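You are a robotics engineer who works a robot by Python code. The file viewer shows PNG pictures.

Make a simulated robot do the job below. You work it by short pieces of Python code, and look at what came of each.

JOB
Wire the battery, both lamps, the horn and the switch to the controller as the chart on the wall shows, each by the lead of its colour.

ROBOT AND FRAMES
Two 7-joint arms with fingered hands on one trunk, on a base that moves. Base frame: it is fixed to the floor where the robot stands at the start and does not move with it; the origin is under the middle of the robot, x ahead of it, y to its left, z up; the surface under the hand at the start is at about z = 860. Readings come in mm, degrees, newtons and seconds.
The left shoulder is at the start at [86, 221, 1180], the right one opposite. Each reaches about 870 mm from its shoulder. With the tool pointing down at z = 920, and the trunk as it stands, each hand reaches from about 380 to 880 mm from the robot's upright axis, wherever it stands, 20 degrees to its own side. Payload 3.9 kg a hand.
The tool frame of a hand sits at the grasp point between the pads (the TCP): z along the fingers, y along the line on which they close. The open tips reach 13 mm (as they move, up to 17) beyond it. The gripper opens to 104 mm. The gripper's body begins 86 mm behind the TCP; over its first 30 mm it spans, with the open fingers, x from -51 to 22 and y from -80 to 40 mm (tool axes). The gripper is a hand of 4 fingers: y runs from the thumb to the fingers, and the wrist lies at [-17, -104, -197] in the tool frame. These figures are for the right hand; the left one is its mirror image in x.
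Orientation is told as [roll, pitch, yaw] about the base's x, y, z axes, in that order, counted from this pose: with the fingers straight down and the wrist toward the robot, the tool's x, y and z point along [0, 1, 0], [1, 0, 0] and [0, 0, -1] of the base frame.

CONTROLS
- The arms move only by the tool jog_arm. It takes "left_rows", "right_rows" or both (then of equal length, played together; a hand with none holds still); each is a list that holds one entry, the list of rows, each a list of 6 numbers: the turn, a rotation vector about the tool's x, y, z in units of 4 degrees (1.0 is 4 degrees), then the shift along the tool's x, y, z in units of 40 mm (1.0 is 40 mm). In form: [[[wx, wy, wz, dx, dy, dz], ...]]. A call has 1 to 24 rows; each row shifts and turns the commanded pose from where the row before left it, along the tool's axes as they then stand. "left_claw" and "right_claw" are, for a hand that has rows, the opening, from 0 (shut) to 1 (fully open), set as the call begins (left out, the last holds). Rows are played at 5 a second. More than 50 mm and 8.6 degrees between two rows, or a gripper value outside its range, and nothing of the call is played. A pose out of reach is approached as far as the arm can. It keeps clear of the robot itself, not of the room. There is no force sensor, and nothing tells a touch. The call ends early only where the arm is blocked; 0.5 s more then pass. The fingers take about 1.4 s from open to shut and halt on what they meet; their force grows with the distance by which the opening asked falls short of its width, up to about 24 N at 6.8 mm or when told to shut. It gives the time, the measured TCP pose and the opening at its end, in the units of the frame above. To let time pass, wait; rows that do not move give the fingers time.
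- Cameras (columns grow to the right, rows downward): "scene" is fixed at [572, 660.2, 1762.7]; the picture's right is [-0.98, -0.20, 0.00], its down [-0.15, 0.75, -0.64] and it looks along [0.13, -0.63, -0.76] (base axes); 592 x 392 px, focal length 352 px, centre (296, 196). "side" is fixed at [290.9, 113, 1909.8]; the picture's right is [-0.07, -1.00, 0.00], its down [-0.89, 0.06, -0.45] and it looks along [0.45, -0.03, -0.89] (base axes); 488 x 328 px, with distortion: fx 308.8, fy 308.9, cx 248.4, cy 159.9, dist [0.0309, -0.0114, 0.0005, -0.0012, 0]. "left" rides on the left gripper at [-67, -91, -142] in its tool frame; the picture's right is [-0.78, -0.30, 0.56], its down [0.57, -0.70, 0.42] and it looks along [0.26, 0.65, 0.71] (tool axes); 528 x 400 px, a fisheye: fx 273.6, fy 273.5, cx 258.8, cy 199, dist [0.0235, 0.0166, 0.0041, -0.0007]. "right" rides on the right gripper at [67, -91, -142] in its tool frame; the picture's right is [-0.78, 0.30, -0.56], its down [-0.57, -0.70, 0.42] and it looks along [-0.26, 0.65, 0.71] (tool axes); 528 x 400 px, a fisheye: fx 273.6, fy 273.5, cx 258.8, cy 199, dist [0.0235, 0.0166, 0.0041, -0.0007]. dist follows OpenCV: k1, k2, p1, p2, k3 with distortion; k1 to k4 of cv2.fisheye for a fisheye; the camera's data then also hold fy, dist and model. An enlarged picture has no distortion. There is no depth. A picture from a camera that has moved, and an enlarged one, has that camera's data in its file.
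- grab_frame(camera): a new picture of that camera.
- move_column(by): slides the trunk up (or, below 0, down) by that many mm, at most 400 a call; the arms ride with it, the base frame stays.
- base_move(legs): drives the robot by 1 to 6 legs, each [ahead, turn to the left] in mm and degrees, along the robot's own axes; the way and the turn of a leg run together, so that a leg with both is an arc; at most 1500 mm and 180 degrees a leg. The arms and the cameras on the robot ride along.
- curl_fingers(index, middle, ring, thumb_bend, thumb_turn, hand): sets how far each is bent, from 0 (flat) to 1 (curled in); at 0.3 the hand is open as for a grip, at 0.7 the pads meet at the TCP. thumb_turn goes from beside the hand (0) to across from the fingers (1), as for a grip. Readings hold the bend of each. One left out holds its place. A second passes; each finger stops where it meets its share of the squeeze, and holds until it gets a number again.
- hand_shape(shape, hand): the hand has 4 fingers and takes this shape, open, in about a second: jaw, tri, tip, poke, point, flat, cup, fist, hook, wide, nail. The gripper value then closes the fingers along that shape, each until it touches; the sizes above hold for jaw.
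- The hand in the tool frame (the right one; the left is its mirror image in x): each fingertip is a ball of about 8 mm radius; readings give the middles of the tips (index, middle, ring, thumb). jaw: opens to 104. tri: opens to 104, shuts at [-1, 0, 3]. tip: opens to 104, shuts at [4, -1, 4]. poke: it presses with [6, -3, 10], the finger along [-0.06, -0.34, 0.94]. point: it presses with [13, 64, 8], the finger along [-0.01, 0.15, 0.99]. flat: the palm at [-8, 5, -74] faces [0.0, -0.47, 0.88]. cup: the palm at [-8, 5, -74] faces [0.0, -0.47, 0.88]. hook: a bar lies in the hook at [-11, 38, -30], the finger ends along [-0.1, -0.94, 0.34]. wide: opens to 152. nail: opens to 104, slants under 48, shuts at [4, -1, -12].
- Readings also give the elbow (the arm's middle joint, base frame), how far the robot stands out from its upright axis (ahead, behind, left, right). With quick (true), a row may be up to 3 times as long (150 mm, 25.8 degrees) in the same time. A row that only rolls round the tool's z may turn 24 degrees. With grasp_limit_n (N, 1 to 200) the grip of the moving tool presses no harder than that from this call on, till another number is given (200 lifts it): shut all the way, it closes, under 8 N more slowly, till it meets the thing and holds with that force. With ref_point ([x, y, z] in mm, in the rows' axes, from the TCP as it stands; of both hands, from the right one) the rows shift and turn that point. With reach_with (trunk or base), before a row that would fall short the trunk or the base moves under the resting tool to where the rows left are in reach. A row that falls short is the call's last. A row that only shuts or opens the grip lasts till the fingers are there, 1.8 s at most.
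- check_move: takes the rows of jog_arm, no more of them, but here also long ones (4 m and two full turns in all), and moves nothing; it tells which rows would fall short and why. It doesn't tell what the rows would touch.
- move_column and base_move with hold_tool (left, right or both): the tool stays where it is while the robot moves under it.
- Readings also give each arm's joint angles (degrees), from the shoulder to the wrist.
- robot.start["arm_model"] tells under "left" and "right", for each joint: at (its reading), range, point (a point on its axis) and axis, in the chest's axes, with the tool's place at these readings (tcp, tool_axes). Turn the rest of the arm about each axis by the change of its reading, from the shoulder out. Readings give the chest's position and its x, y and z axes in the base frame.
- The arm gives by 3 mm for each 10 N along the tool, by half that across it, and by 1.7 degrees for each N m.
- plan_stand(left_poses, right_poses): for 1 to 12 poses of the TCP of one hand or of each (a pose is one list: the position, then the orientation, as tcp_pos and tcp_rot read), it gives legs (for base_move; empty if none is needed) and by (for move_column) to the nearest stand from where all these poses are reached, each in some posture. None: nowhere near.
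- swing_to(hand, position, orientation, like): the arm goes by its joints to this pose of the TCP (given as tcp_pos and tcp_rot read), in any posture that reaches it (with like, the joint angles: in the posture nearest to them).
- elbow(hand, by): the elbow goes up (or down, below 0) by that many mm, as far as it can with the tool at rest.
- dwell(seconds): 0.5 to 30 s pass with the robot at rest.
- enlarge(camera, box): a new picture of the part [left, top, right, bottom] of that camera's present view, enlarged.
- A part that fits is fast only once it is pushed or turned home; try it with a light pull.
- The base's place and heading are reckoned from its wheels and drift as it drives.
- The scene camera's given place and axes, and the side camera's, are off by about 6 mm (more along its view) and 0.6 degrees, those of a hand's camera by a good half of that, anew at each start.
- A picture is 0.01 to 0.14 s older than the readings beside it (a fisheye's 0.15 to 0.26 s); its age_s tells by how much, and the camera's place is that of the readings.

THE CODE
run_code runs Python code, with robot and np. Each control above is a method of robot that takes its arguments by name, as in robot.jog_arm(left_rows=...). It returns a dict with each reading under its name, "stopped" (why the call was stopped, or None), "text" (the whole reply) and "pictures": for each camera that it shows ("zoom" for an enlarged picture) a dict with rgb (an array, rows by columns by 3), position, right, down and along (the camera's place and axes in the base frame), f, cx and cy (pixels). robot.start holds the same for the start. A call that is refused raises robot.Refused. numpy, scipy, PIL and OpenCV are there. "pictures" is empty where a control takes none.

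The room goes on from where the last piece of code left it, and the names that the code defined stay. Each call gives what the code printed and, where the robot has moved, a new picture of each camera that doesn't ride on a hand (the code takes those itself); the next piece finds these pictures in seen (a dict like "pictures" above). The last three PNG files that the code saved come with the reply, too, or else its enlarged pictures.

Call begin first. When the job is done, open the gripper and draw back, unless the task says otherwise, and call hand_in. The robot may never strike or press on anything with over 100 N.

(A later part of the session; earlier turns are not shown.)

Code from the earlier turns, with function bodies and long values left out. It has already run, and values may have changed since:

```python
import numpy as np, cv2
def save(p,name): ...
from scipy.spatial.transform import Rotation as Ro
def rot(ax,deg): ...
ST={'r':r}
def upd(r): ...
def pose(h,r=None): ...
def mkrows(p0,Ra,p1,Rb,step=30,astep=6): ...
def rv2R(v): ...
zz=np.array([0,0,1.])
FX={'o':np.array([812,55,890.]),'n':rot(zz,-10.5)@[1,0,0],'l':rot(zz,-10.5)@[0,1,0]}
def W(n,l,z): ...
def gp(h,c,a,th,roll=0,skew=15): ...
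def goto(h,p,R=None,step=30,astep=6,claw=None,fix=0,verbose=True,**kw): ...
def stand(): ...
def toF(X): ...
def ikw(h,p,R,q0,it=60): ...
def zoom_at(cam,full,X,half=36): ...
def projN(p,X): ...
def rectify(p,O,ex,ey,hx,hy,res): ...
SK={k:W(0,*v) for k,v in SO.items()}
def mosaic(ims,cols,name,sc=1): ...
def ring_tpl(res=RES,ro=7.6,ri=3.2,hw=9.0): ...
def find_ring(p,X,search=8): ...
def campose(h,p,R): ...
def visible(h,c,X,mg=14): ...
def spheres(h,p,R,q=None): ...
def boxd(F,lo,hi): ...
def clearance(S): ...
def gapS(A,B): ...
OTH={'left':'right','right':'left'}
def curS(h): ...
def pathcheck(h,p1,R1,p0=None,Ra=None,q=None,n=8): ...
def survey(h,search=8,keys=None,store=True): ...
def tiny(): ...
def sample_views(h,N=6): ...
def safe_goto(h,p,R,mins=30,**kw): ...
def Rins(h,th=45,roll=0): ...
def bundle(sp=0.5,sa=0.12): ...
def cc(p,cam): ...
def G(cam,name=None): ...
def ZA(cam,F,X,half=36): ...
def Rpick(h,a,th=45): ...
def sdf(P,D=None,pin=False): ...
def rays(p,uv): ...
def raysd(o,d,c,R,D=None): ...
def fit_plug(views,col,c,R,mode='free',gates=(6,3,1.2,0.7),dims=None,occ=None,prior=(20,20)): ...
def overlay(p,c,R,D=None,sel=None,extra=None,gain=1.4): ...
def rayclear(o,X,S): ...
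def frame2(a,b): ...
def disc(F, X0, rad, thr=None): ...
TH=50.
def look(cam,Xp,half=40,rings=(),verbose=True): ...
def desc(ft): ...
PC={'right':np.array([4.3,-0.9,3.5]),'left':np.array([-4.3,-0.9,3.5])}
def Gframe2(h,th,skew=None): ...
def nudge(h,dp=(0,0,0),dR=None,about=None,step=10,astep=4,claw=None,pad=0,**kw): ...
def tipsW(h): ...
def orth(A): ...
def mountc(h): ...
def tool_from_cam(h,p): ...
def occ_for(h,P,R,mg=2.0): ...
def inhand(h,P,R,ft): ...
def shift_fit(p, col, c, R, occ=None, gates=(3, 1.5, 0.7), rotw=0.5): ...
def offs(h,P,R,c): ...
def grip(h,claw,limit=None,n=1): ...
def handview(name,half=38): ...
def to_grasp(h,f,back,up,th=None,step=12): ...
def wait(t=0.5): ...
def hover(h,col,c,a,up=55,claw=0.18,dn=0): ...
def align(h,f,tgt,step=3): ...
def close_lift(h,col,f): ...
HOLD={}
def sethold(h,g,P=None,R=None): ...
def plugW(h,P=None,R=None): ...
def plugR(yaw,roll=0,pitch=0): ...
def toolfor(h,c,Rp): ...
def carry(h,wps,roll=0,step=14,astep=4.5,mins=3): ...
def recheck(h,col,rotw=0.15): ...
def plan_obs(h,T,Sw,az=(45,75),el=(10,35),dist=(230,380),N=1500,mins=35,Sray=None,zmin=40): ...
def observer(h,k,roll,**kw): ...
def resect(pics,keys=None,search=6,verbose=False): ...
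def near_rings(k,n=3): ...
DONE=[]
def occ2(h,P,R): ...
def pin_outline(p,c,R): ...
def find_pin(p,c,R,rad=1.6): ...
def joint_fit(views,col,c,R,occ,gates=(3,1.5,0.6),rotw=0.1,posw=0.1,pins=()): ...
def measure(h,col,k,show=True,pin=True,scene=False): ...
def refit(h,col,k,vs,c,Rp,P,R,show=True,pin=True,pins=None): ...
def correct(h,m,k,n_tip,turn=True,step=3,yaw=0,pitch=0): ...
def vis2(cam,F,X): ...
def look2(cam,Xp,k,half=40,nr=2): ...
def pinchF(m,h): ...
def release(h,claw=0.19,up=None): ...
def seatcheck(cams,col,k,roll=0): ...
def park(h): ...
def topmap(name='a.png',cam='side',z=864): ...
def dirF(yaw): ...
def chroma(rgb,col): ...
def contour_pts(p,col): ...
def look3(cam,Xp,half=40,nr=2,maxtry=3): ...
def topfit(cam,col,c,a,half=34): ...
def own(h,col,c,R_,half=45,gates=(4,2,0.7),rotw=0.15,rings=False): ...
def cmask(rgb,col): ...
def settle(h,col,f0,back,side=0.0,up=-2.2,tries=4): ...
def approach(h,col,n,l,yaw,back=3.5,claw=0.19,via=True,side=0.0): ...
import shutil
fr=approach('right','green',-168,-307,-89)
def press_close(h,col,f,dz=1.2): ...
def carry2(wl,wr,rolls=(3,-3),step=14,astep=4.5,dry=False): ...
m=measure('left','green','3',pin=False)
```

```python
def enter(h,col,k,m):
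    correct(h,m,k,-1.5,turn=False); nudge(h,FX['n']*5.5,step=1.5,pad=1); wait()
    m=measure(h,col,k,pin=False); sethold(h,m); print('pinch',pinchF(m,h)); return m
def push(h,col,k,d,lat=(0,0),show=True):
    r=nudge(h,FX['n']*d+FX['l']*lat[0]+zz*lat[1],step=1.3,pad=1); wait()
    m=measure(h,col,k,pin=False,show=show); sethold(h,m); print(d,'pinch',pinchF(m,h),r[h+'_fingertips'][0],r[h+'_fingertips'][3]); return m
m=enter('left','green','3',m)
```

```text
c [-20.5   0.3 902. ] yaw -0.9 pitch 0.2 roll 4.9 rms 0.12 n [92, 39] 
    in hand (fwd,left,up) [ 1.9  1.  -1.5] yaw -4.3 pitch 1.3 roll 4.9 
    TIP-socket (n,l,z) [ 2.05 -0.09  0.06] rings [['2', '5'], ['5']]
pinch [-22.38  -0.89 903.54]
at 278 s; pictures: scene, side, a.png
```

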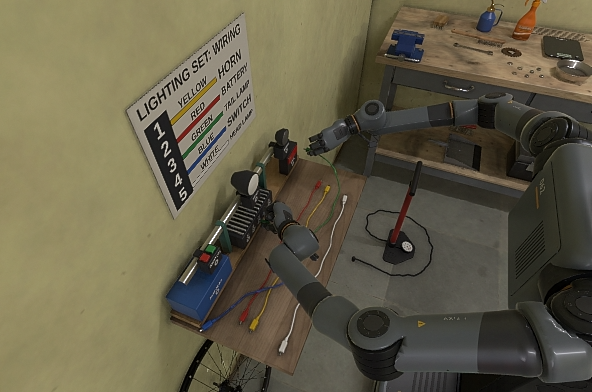

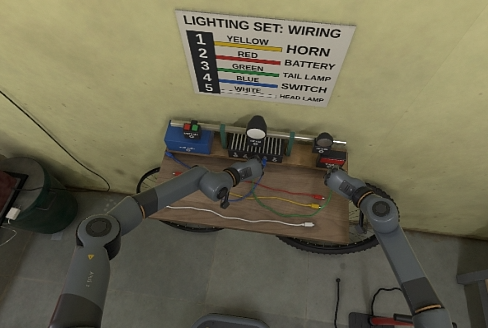

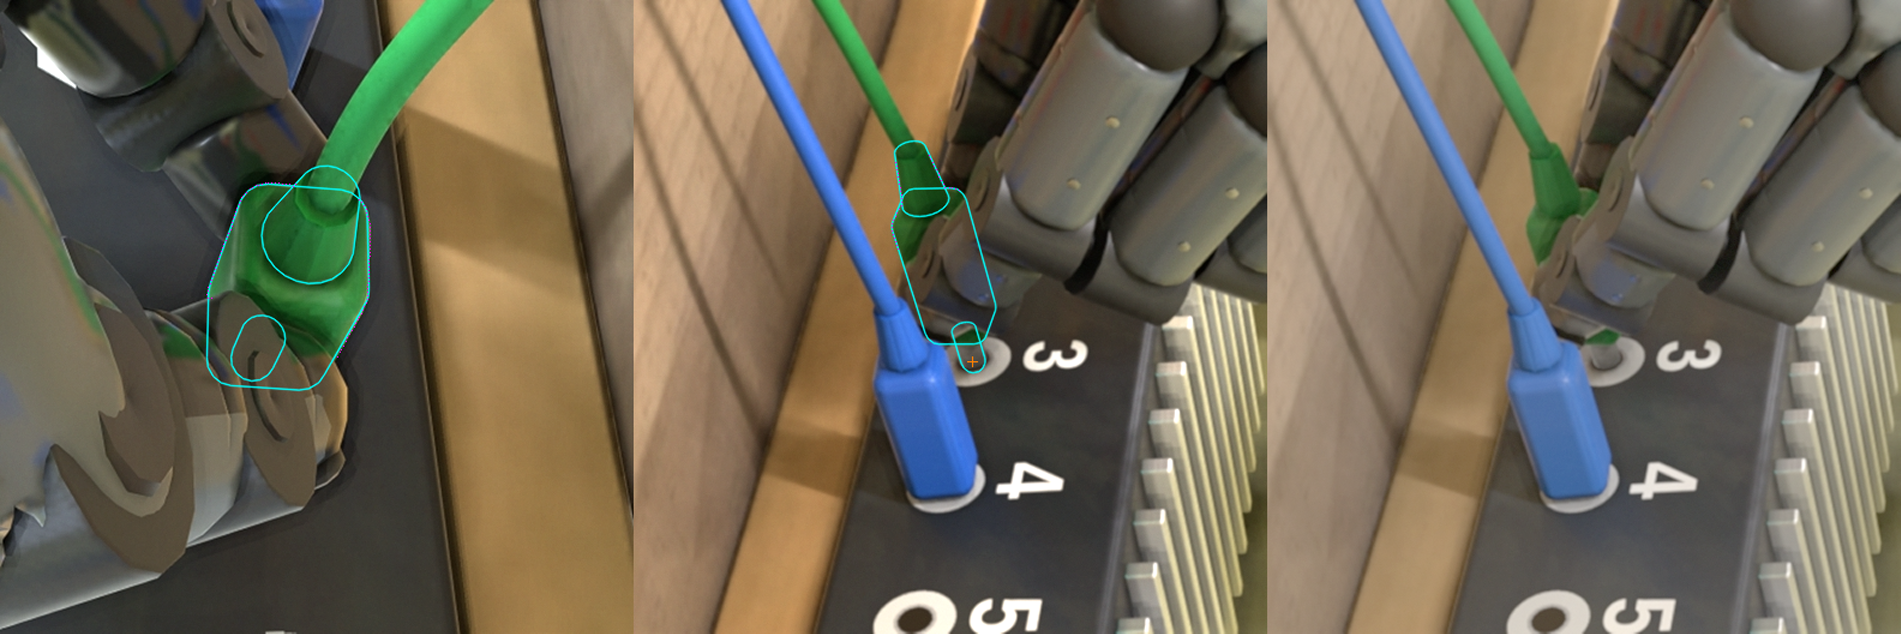

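```python
m=push('left','green','3',6,show=False); m=push('left','green','3',4.5)
```

```text
c [-17.9  -0.1 902.5] yaw -0.1 pitch -0.9 roll 4.6 rms 0.10 n [91, 42] 
    in hand (fwd,left,up) [ 0.5  1.4 -1.7] yaw -3.2 pitch 0.3 roll 4.6 
    TIP-socket (n,l,z) [ 4.66 -0.18  0.1 ] rings [['2', '5'], ['5']]
6 pinch [-18.3   -1.59 904.13] [-8.7, 9.3, 4.4] [0.8, -12.3, 2.9]
c [-14.   -0.  902.5] yaw -0.5 pitch -1.5 roll 4.3 rms 0.11 n [90, 41] 
    in hand (fwd,left,up) [ 0.4  1.5 -1.7] yaw -3.5 pitch -0.3 roll 4.3 
    TIP-socket (n,l,z) [ 8.6  -0.22 -0.04] rings [['2', '5'], ['5']]
4.5 pinch [-14.25  -1.57 904.23] [-8.7, 9.3, 4.4] [0.8, -12.3, 2.9]
at 281 s; pictures: scene, side, a.png
```

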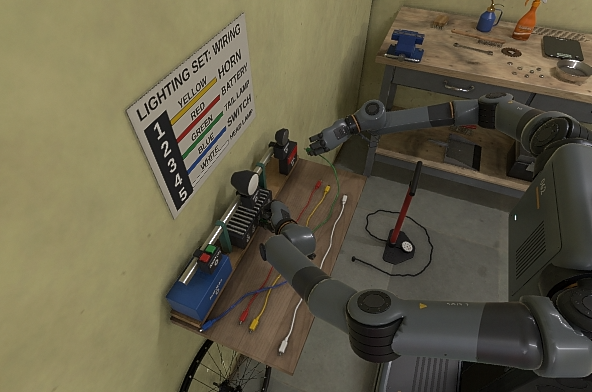

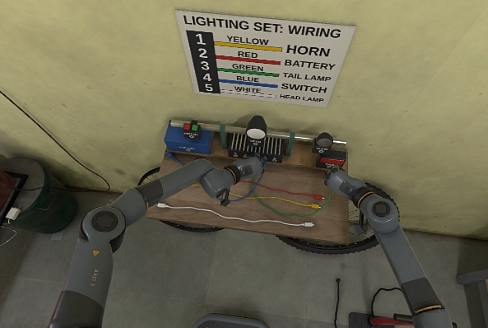

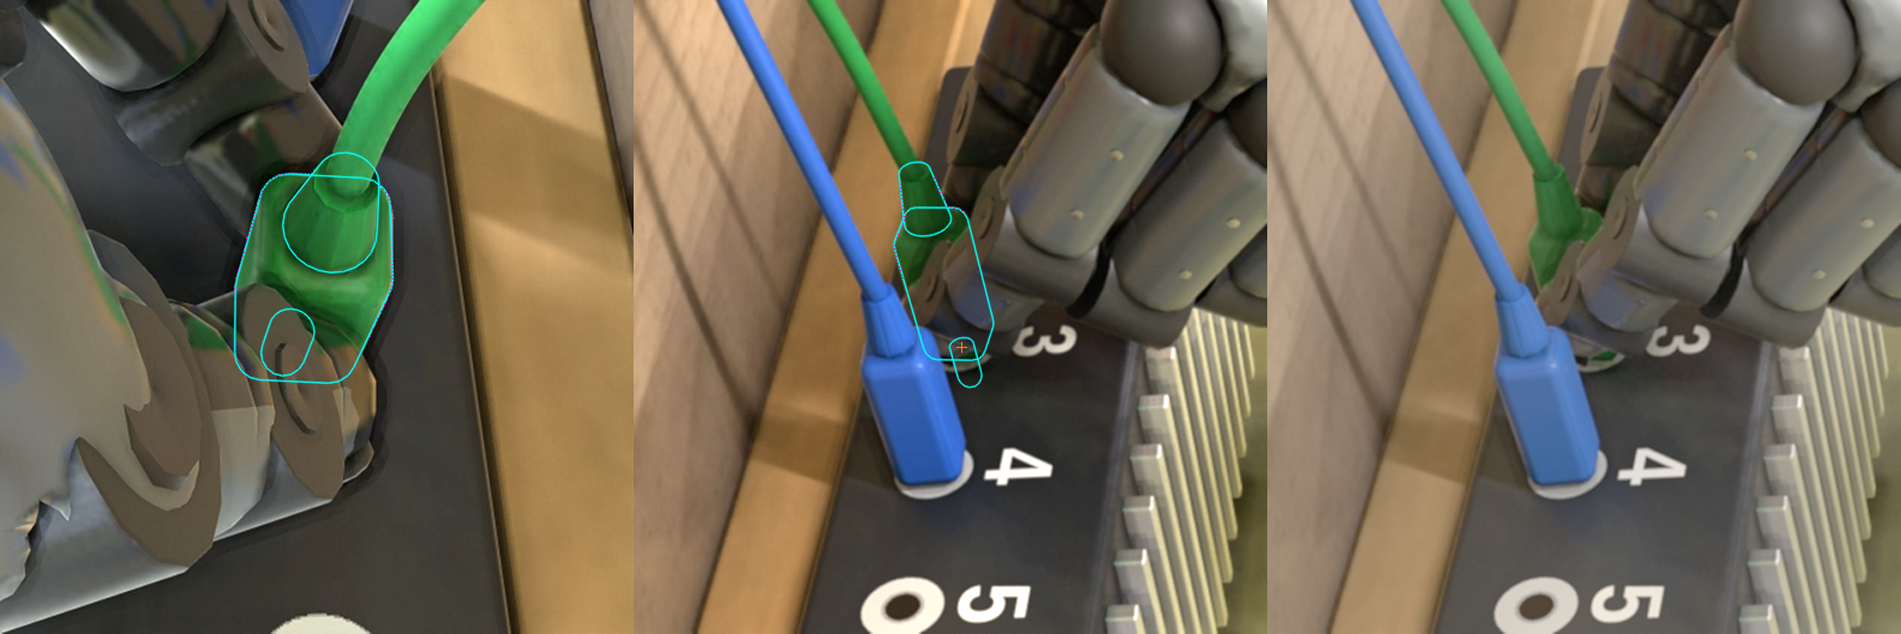

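```python
m=push('left','green','3',2.5,show=False); i1=m['ims'][1]
m=push('left','green','3',-10,show=False); i2=m['ims'][1]
m=push('left','green','3',8,show=False); i3=m['ims'][1]
mosaic([i1,i2,i3],3,'a.png',1.1)
```

```text
c [-13.9   0.  902. ] yaw -0.7 pitch -0.4 roll 4.1 rms 0.13 n [95, 49] 
    in hand (fwd,left,up) [ 0.2  1.6 -1.9] yaw -3.8 pitch 1.0 roll 4.1 
    TIP-socket (n,l,z) [ 8.72 -0.26 -0.13] rings [['2', '5'], ['5']]
2.5 pinch [-13.91  -1.6  903.98] [-8.7, 9.3, 4.4] [0.8, -12.3, 2.9]
c [-13.5  -0.4 901.9] yaw -1.0 pitch -0.3 roll 3.4 rms 0.13 n [90, 43] 
    in hand (fwd,left,up) [ 2.2  0.3 -1.8] yaw -4.3 pitch 0.5 roll 3.6 
    TIP-socket (n,l,z) [ 9.09 -0.81 -0.26] rings [['2', '5'], ['5']]
-10 pinch [-15.71  -0.79 903.72] [-8.0, 10.7, 5.0] [0.8, -11.9, 3.5]
c [-13.6  -0.5 901.9] yaw -0.3 pitch -0.4 roll 3.6 rms 0.13 n [93, 44] 
    in hand (fwd,left,up) [ 0.5  1.1 -2.3] yaw -3.4 pitch 0.8 roll 3.5 
    TIP-socket (n,l,z) [ 9.01 -0.59 -0.21] rings [['2', '5'], ['5']]
8 pinch [-13.99  -1.58 904.2 ] [-8.3, 8.6, 4.0] [0.5, -12.0, 3.4]
at 288 s; pictures: scene, side, a.png
```

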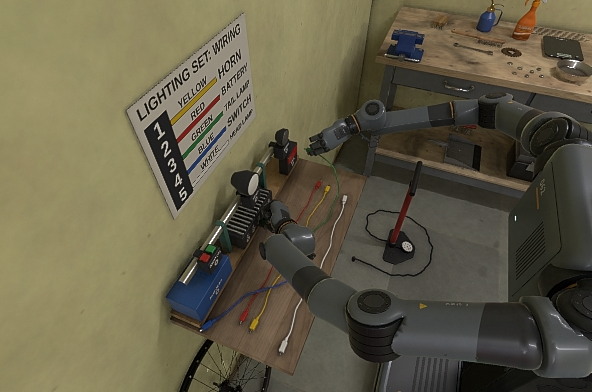

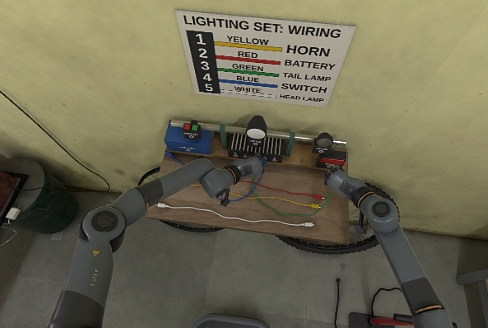

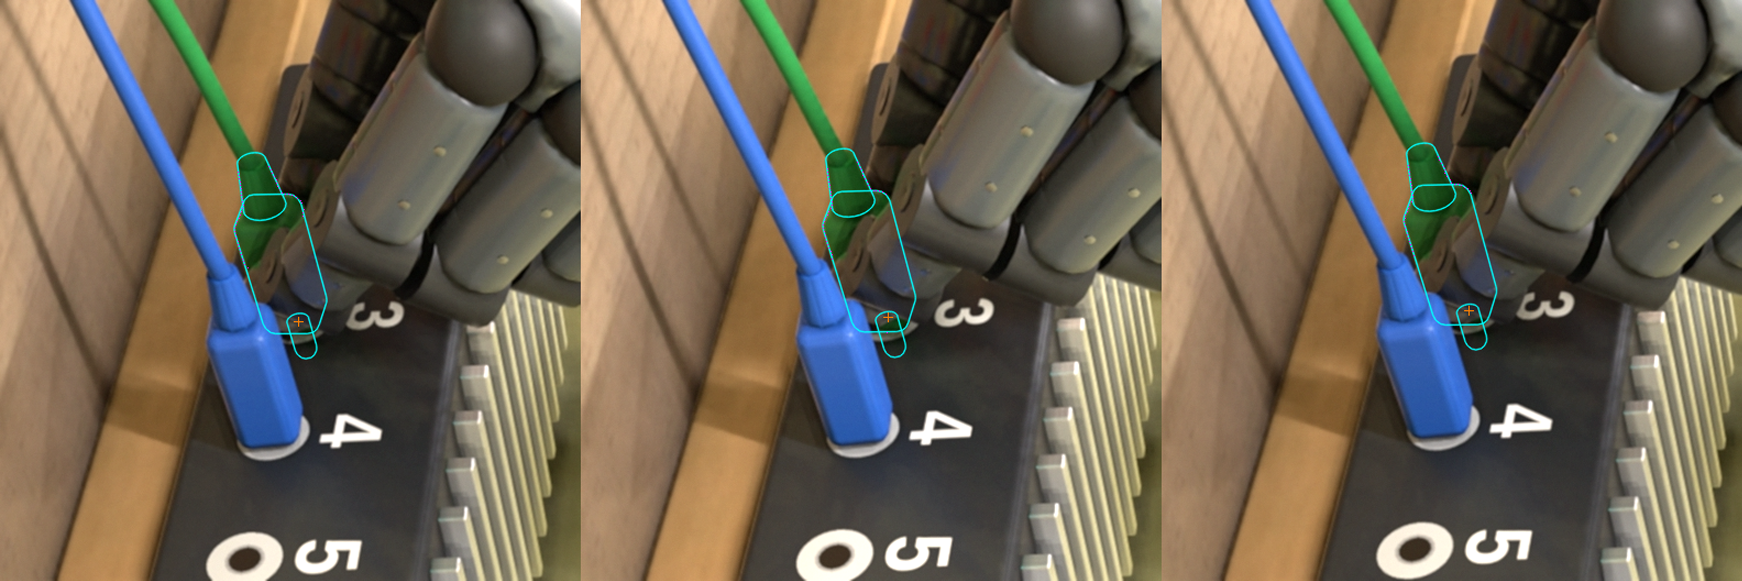

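```python
nudge('left',-FX['n']*4.5,step=2); release('left',claw=0.16); DONE.append('3')
f=seatcheck(['left','right'],'green','3'); shutil.copy('a.png','b.png')
safe_goto('left',*gp('left',W(-110,40,1020),FX['n'],45),mins=10,verbose=False)
carry('right',[(-55,-270,908,0)],roll=-3)
ob=observer('right','tail',-3,az=(55,72),el=(12,30),zmin=70)
safe_goto('left',*ob,mins=25); wait()
m=measure('right','green','tail',pin=False)
```

```text
grip gap 18.7 [-8.3, 16.0, 4.0] [1.0, -17.2, 3.1] [0.64, 1.0, 1.0, 0.63, 1.0]
3 green c [-13.5  -0.1 902.1] yaw 1.1 pitch 0.5 roll 6.8 rms 0.14 n [149, 106] TIP [9.12 0.35 0.34] [['2', '5'], ['1', '5']]
carried [ -54.8 -269.9  907. ] q [ 21.  54. -36.  71. -40.  24.  38.] gap 7.2
obs left [ -56. -207. 1042.] [  60.  -32. -135.] az,el,D 59 22 277 {'table': 120, 'dev': 33, 'wall': 121, 'arm': 34, 'err': 0, 'marg': 14} [ 64.  -7. -33.  16. -43.  53.  22.]
left err [-2.5 -1.5 -0. ] 0.27 q [ 64.  -8. -26.  16. -50.  54.  23.] elbow [ 429.  282. 1145.]
c [ -55.4 -271.5  906.5] yaw -2.3 pitch 3.0 roll -4.0 rms 0.20 n [73, 41] 
    in hand (fwd,left,up) [ 4.  -0.5 -1.9] yaw 2.5 pitch 3.1 roll -3.9 
    TIP-socket (n,l,z) [-32.78  -2.5    5.84] rings [['5', 'head'], ['horn', 'tail']]
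at 300 s; pictures: scene, side, b.png, a.png
```

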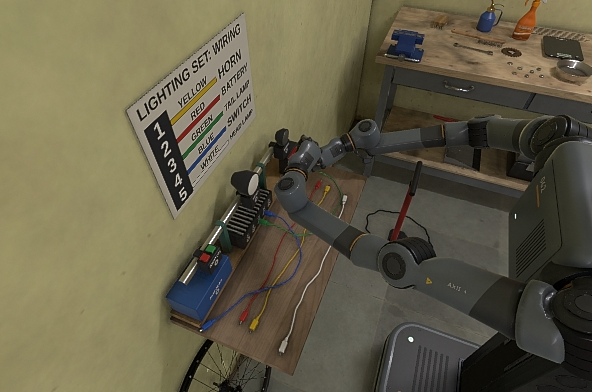

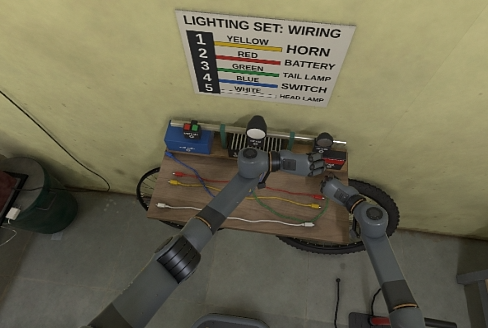

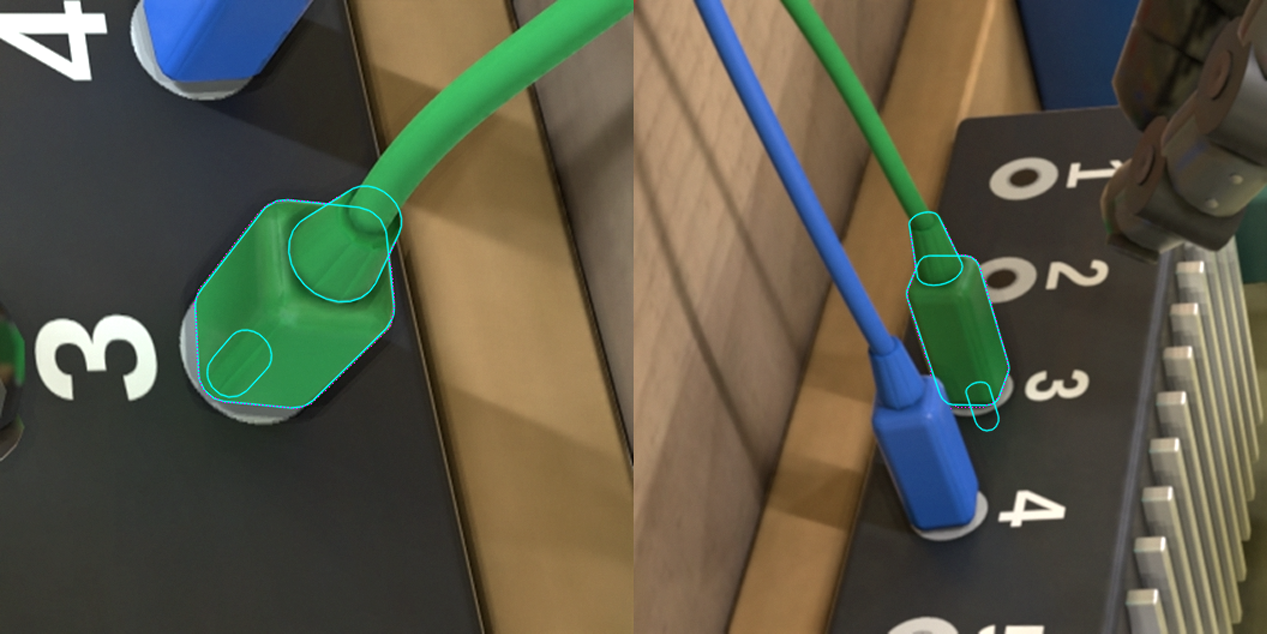

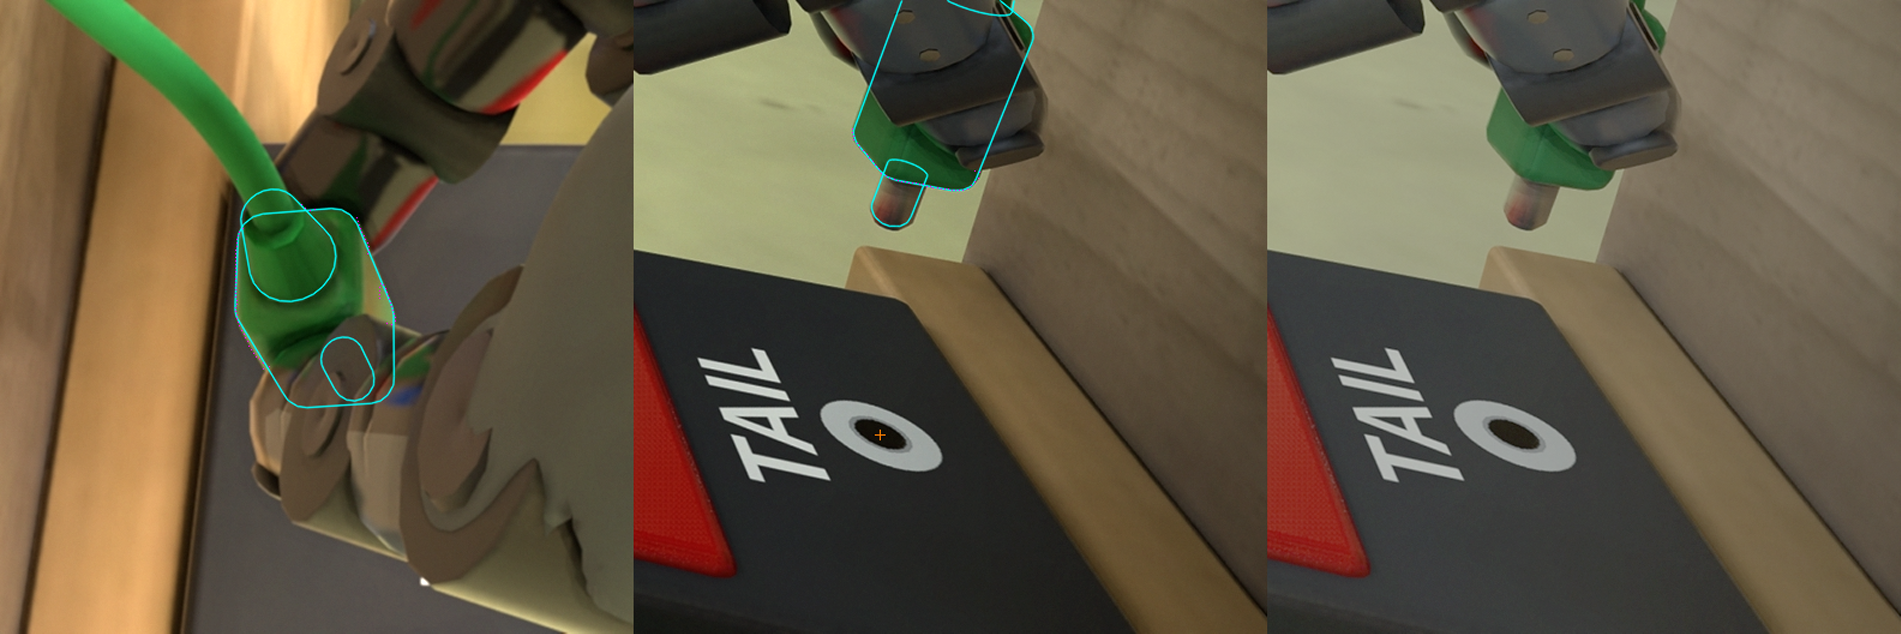

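```python
correct('right',m,'tail',-7,step=4,pitch=3.5,yaw=-1); wait()
m=measure('right','green','tail',pin=False)
```

```text
c [ -28.9 -269.7  901.1] yaw -0.5 pitch 3.1 roll -3.1 rms 0.18 n [80, 47] 
    in hand (fwd,left,up) [ 3.7 -0.9 -1.8] yaw 3.4 pitch 2.6 roll -3.4 
    TIP-socket (n,l,z) [-6.26  0.07  0.5 ] rings [['5', 'head'], ['horn', 'tail']]
at 303 s; pictures: scene, side, a.png
```

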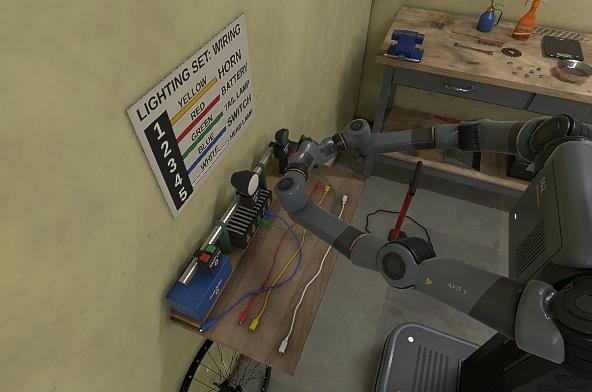

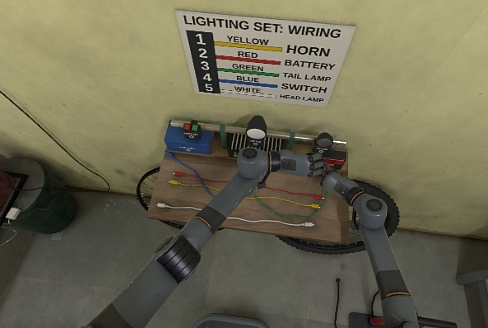

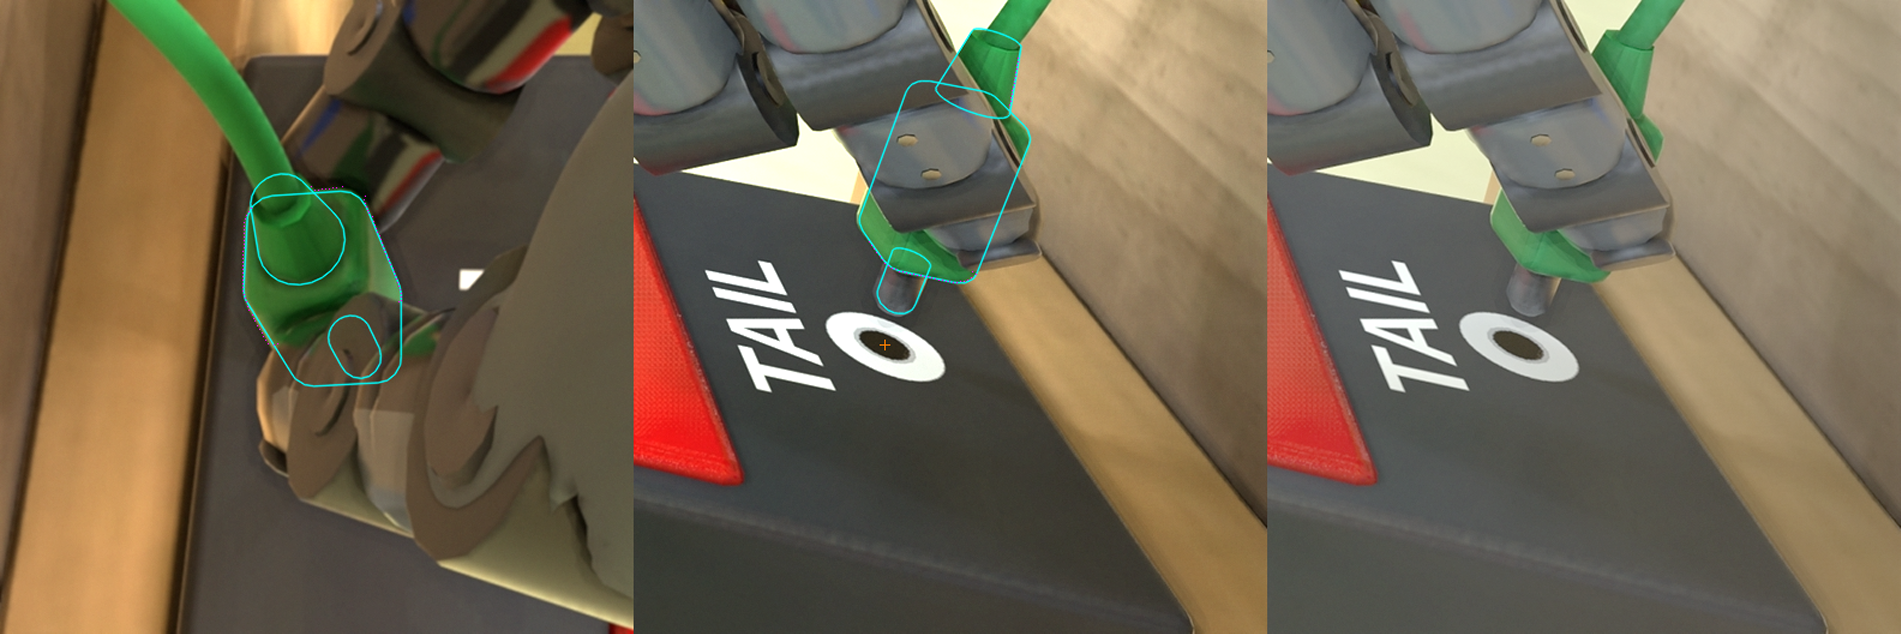

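```python
def lean(h,deg):
    P,R=pose(h); return nudge(h,(0,0,0),rot(FX['l'],-deg),about=P+R@PC[h],astep=1.5)
m=enter('right','green','tail',m)
if abs(m['tip'][1])<1.3 and abs(m['tip'][2])<1.3 and m['tip'][0]>1:
    lean('right',3); m=push('right','green','tail',6,lat=(0,0.6))
    zk=look('left',SK['tail']+zz*42-FX['n']*8,45); save(zk,'b.png')
```

```text
c [ -20.5 -270.2  900.9] yaw 0.5 pitch 2.0 roll -3.9 rms 0.28 n [79, 46] 
    in hand (fwd,left,up) [ 3.8 -0.9 -1.1] yaw 4.3 pitch 1.5 roll -4.2 
    TIP-socket (n,l,z) [ 2.12 -0.11 -0.17] rings [['5', 'head'], ['horn']]
pinch [ -24.21 -269.03  902.01]
c [ -18.4 -269.4  901.5] yaw 1.3 pitch 0.5 roll -3.4 rms 0.22 n [80, 45] 
    in hand (fwd,left,up) [ 2.3 -0.5 -1.8] yaw 5.1 pitch -2.6 roll -3.4 
    TIP-socket (n,l,z) [ 4.22  1.05 -0.2 ] rings [['5', 'head'], ['horn']]
6 pinch [ -20.8  -268.72  903.1 ] [7.6, 9.1, 3.7] [-0.8, -11.9, 1.9]
at 308 s; pictures: scene, side, a.png, b.png
```

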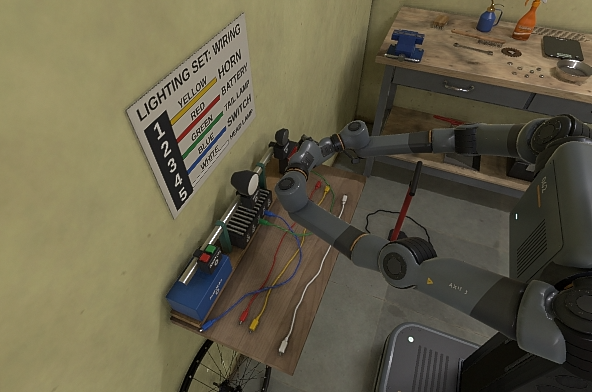

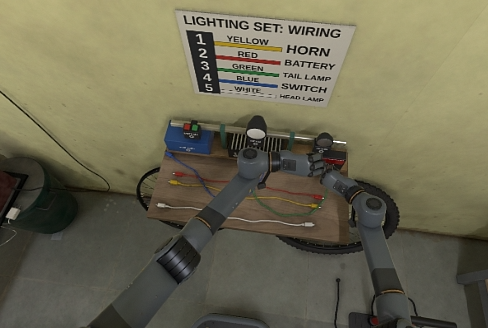

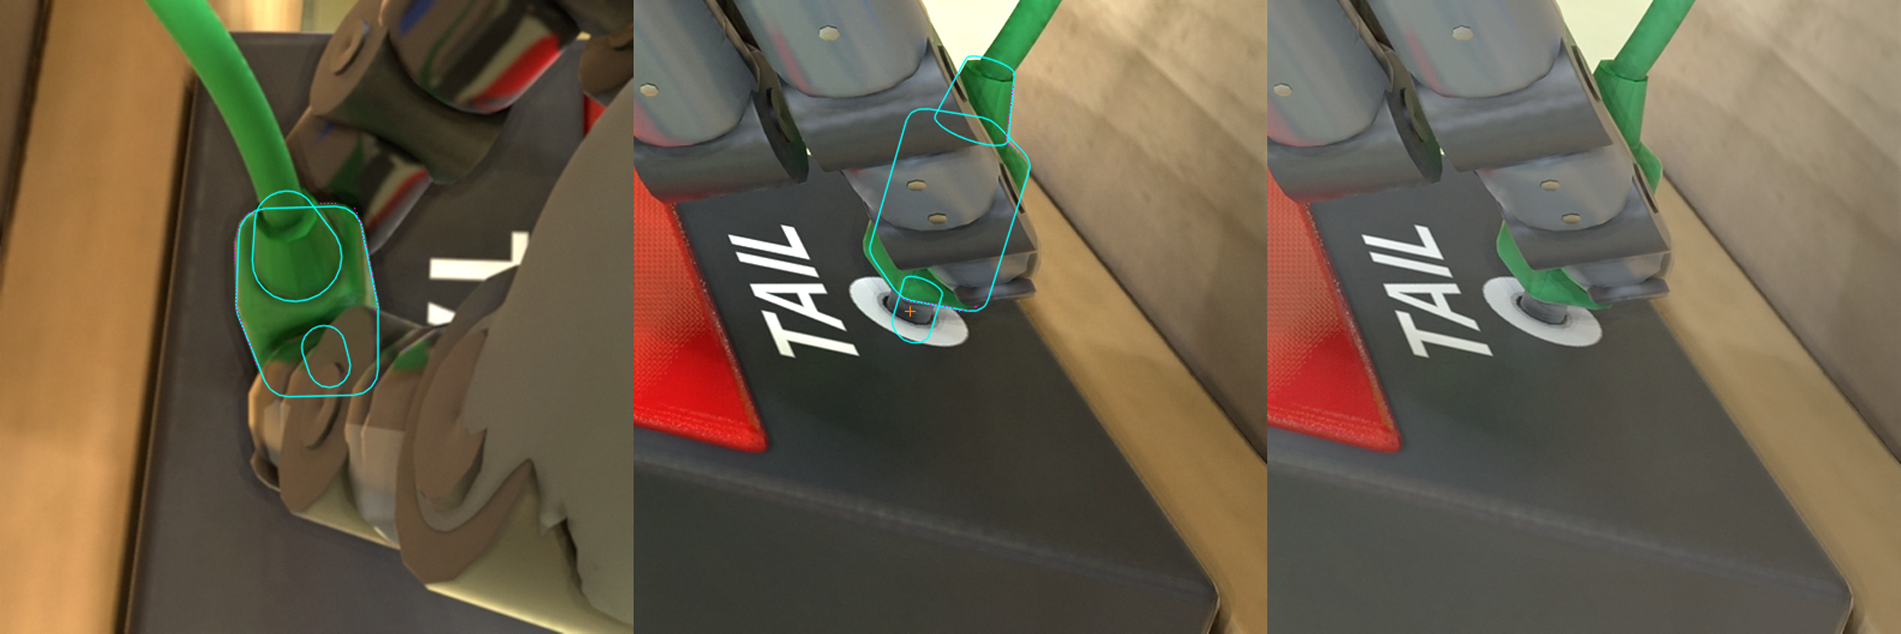

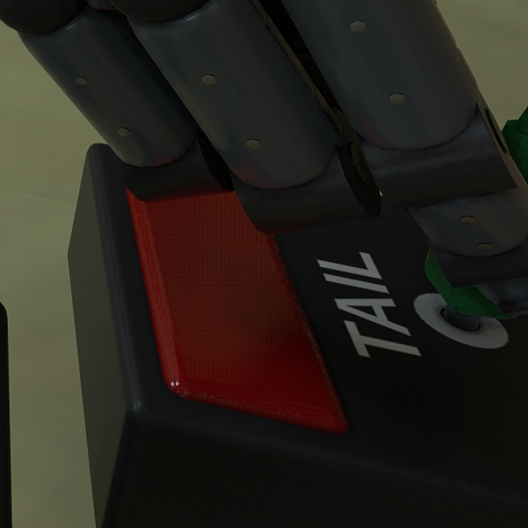

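```python
def home(h,col,k,first=4.5):
    m=push(h,col,k,first,show=False); ims=[m['ims'][1]]; tot=0
    m2=push(h,col,k,2.5,show=False); ims.append(m2['ims'][1])
    if m2['tip'][0]<8.4:
        print('NOT HOME'); mosaic(ims,3,'a.png',1.1); return m2
    m=push(h,col,k,-10,show=False); ims.append(m['ims'][1])
    m=push(h,col,k,8,show=False); ims.append(m['ims'][1])
    mosaic(ims[1:],3,'a.png',1.1); return m
m=home('right','green','tail')
```

```text
c [ -13.7 -269.4  901.5] yaw 1.0 pitch 0.2 roll -3.0 rms 0.22 n [80, 44] 
    in hand (fwd,left,up) [ 2.2 -0.5 -1.9] yaw 4.8 pitch -3.0 roll -2.9 
    TIP-socket (n,l,z) [ 8.98  0.93 -0.25] rings [['5', 'head'], ['horn']]
4.5 pinch [ -15.97 -268.73  903.33] [7.6, 9.1, 3.7] [-0.8, -11.9, 1.9]
c [ -13.3 -269.7  901.6] yaw 0.1 pitch 0.6 roll -4.1 rms 0.16 n [78, 18] 
    in hand (fwd,left,up) [ 2.1 -0.6 -1.9] yaw 3.8 pitch -2.5 roll -4.1 
    TIP-socket (n,l,z) [9.34 0.29 0.01] rings [['5', 'head'], ['horn']]
2.5 pinch [ -15.47 -268.97  903.4 ] [7.6, 9.1, 3.7] [-0.8, -11.9, 1.9]
c [ -14.5 -268.7  900.9] yaw 3.7 pitch 0.4 roll -3.1 rms 0.21 n [80, 37] 
    in hand (fwd,left,up) [ 2.7 -0.5 -2.1] yaw 7.7 pitch -3.1 roll -3.0 
    TIP-socket (n,l,z) [ 8.15  2.7  -0.77] rings [['5', 'head'], ['horn']]
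-10 pinch [ -17.25 -268.01  902.91] [7.6, 9.1, 3.7] [-1.7, -13.2, 2.6]
c [ -13.8 -269.3  901.3] yaw -0.7 pitch 1.6 roll -2.6 rms 0.12 n [82, 37] 
    in hand (fwd,left,up) [ 1.8 -0.8 -1.9] yaw 3.1 pitch -1.9 roll -2.8 
    TIP-socket (n,l,z) [8.87 0.4  0.08] rings [['5', 'head'], ['horn']]
8 pinch [ -15.6  -268.41  903.11] [7.1, 9.2, 4.5] [-0.6, -12.9, 1.9]
at 316 s; pictures: scene, side, a.png
```

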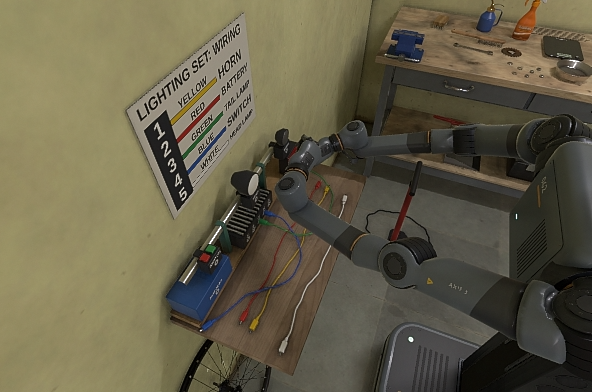

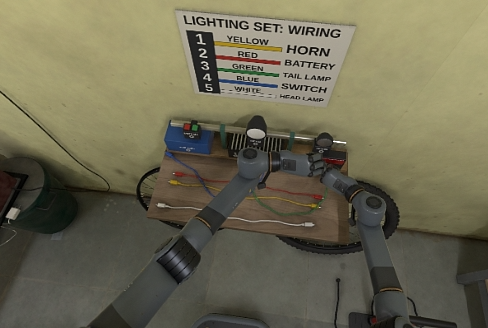

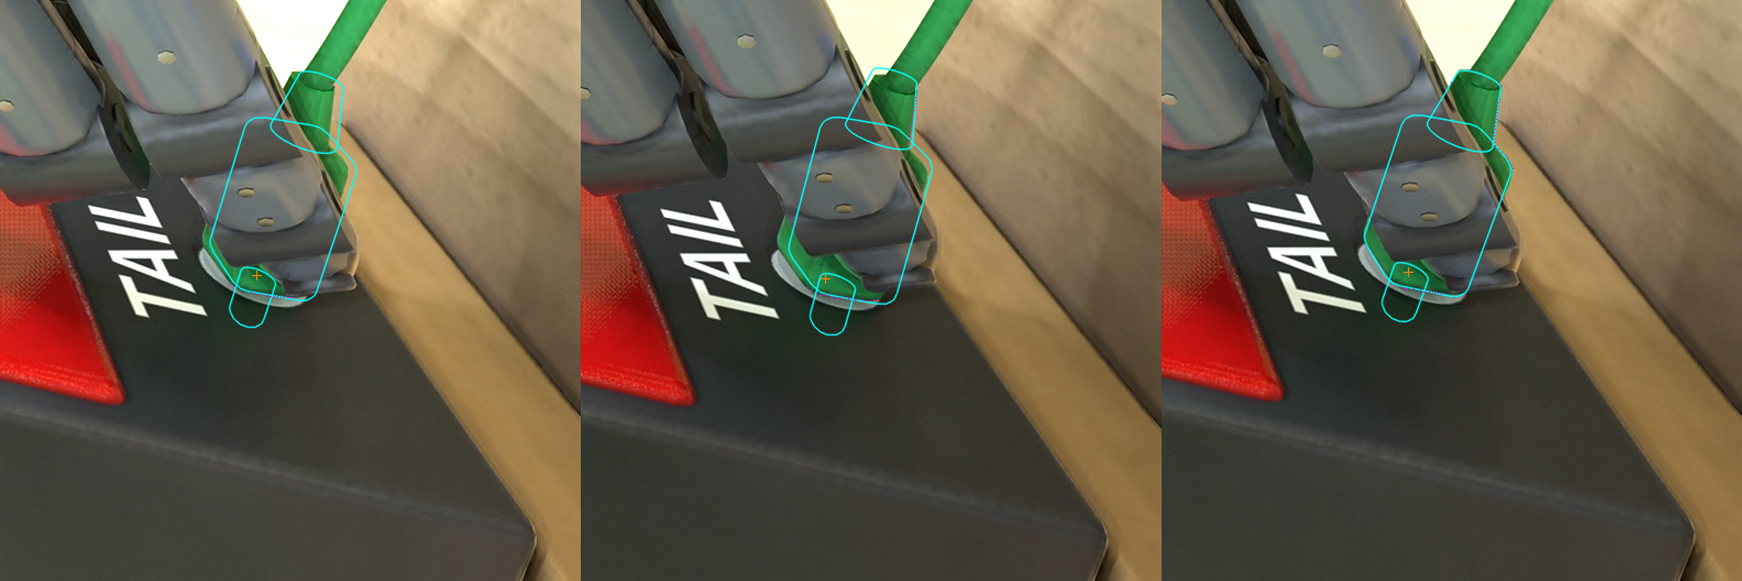

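```python
nudge('right',-FX['n']*4.5,step=2); release('right',claw=0.19); DONE.append('tail')
f=seatcheck(['left','right'],'green','tail'); shutil.copy('a.png','b.png')
safe_goto('left',W(-130,0,1080),rot(zz,-15)@Rins('left',45),mins=15,verbose=False); park('left')
safe_goto('right',*gp('right',W(-110,-300,1030),FX['n'],45),mins=10,verbose=False); park('right'); topmap()
```

```text
grip gap 19.9 [7.9, 17.1, 4.8] [0.0, -19.3, 4.2] [0.62, 0.93, 0.95, 0.61, 1.0]
tail green c [ -13.6 -269.6  901.5] yaw -2.1 pitch 1.4 roll -6.7 rms 0.15 n [151, 141] TIP [ 9.04 -0.54  0.14] [['horn'], ['5', 'head']]
at 330 s; pictures: scene, side, b.png, a.png
```

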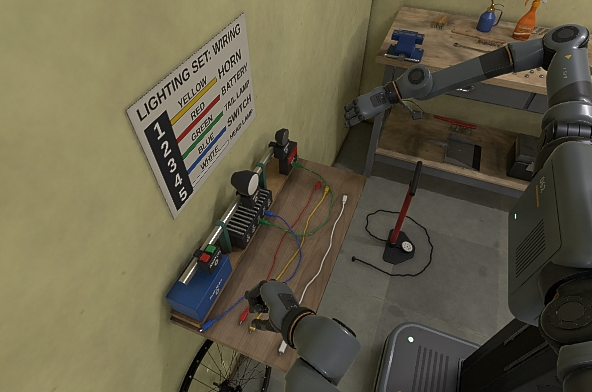

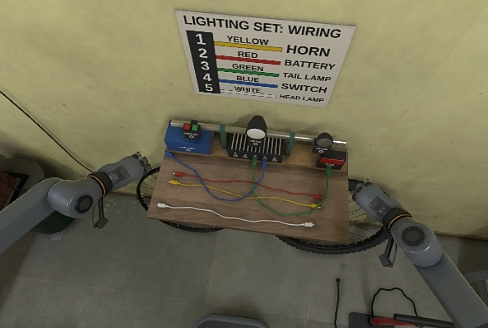

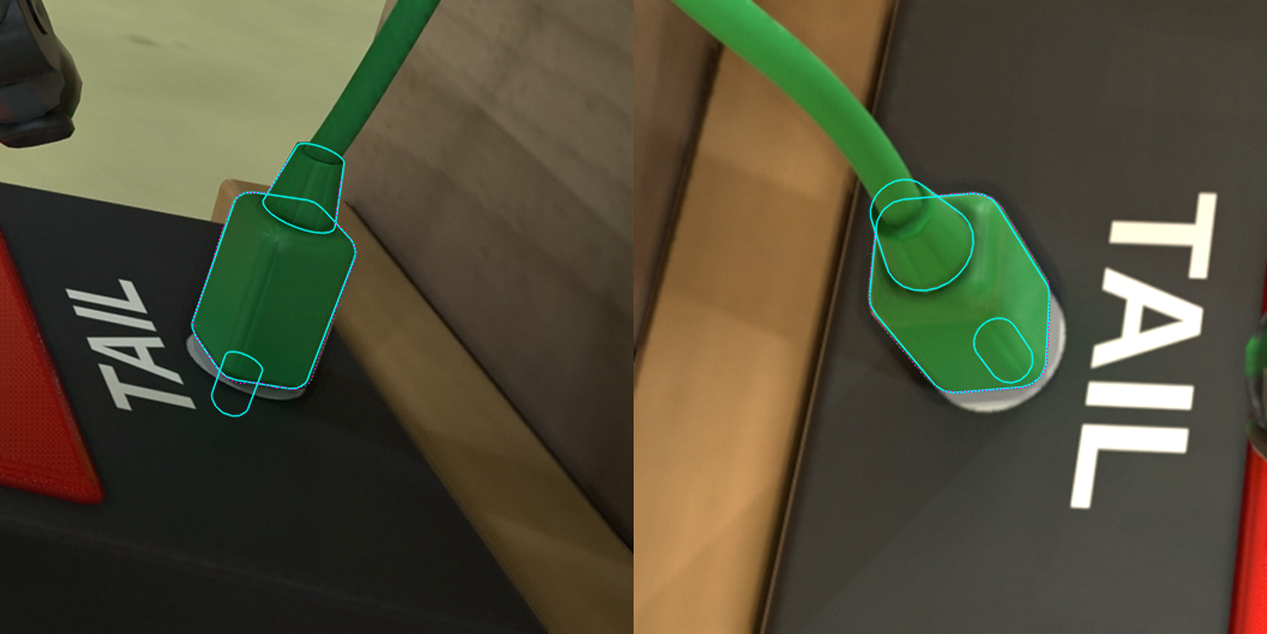

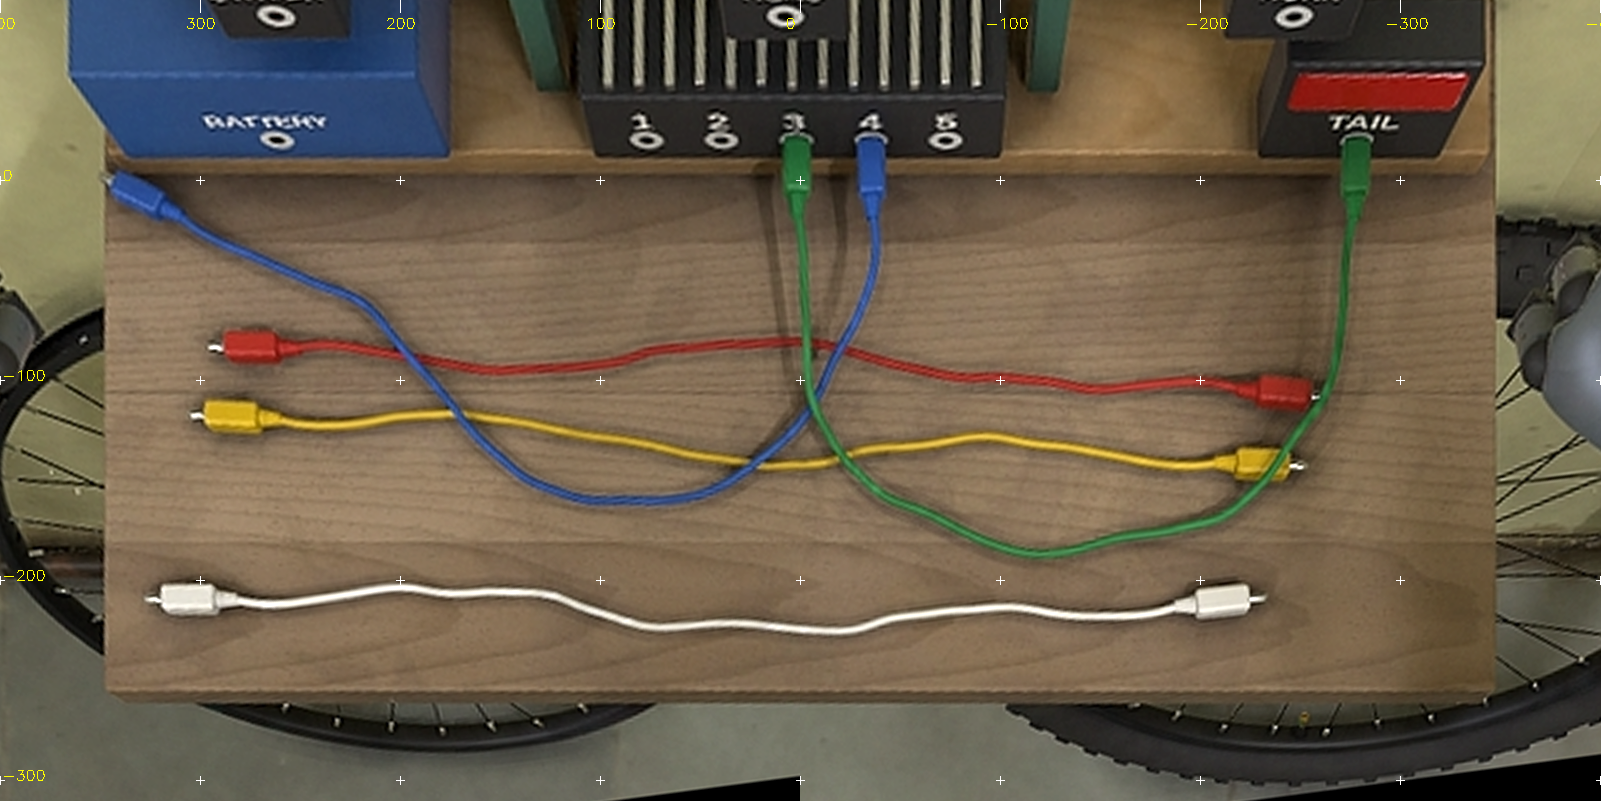

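```python
def settle(h,col,f0,back,side=0.0,up=-2.3,tries=3):
    for i in range(tries):
        f=own(h,col,f0['c'],f0['R'],rotw=0.5,rings=True); o=offs(h,f['P'],f['Rt'],f['c']); e=o-np.array([back,side,up])
        if abs(e[0])<1.6 and abs(e[1])<1.5 and -1.05<e[2]<0.9: break
        if i==tries-1: break
        if abs(e[0])<1.0: e[0]=0
        if abs(e[1])<0.6: e[1]=0
        nudge(h,(f['Rt']@Gframe2(h,TH))@e,step=2,pad=2)
    return f
fl=approach('left','red',-84,274,90,back=4.5,claw=0.17,side=0.8)
```

```text
Traceback (most recent call last):
  File "code80", line 10, in <module>
    fl=approach('left','red',-84,274,90,back=4.5,claw=0.17,side=0.8)
  File "code67", line 21, in approach
    if via: safe_goto(h,*gp(h,W(min(n,-110)-10,l,985),dirF(yaw*0.5),TH),mins=10,verbose=False)
            ~~~~~~~~~^^^^^^^^^^^^^^^^^^^^^^^^^^^^^^^^^^^^^^^^^^^^^^^^^^^^^^^^^^^^^^^^^^^^^^^^^
  File "code21", line 4, in safe_goto
    raise RuntimeError('unsafe %s %s'%(res,q.round()))
RuntimeError: unsafe {'table': 116, 'dev': 92, 'wall': 180, 'arm': 435, 'err': 73, 'marg': 0} [   5.   17.    2.  113. -164.   50.  139.]
at 330 s; pictures: none, as the robot has not moved
```

```python
print(ST['r']['left_joint angles'],ST['r']['right_joint angles'],ST['r']['left_elbow'],ST['r']['right_elbow'])
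p0,Ra=pose('left'); p1,R1=gp('left',W(-120,274,985),dirF(45),TH); p2,R2=gp('left',W(-84,274,921),dirF(90),TH)
rows=mkrows(p0,Ra,p1,R1,30,6)+mkrows(p1,R1,p2,R2,30,6); print(len(rows))
r=robot.check_move(left_rows=[rows]); print(r['text'])
```

```text
[37.7, 103.6, -52.1, 111.7, -70.8, 12.3, 121.9] [-8.6, 108.1, -14.1, 111.4, -23.4, 7.2, 74.0] [291.9, 698.2, 1328.0] [90.0, -282.4, 1337.4]
13
every row is in reach
left fingertips at the last pose, as now bent (base frame): [[798.0, 351.0, 922.0], [767.0, 327.0, 963.0], [760.0, 334.0, 982.0], [764.0, 357.0, 921.0]]
at 330 s; pictures: scene, side
```

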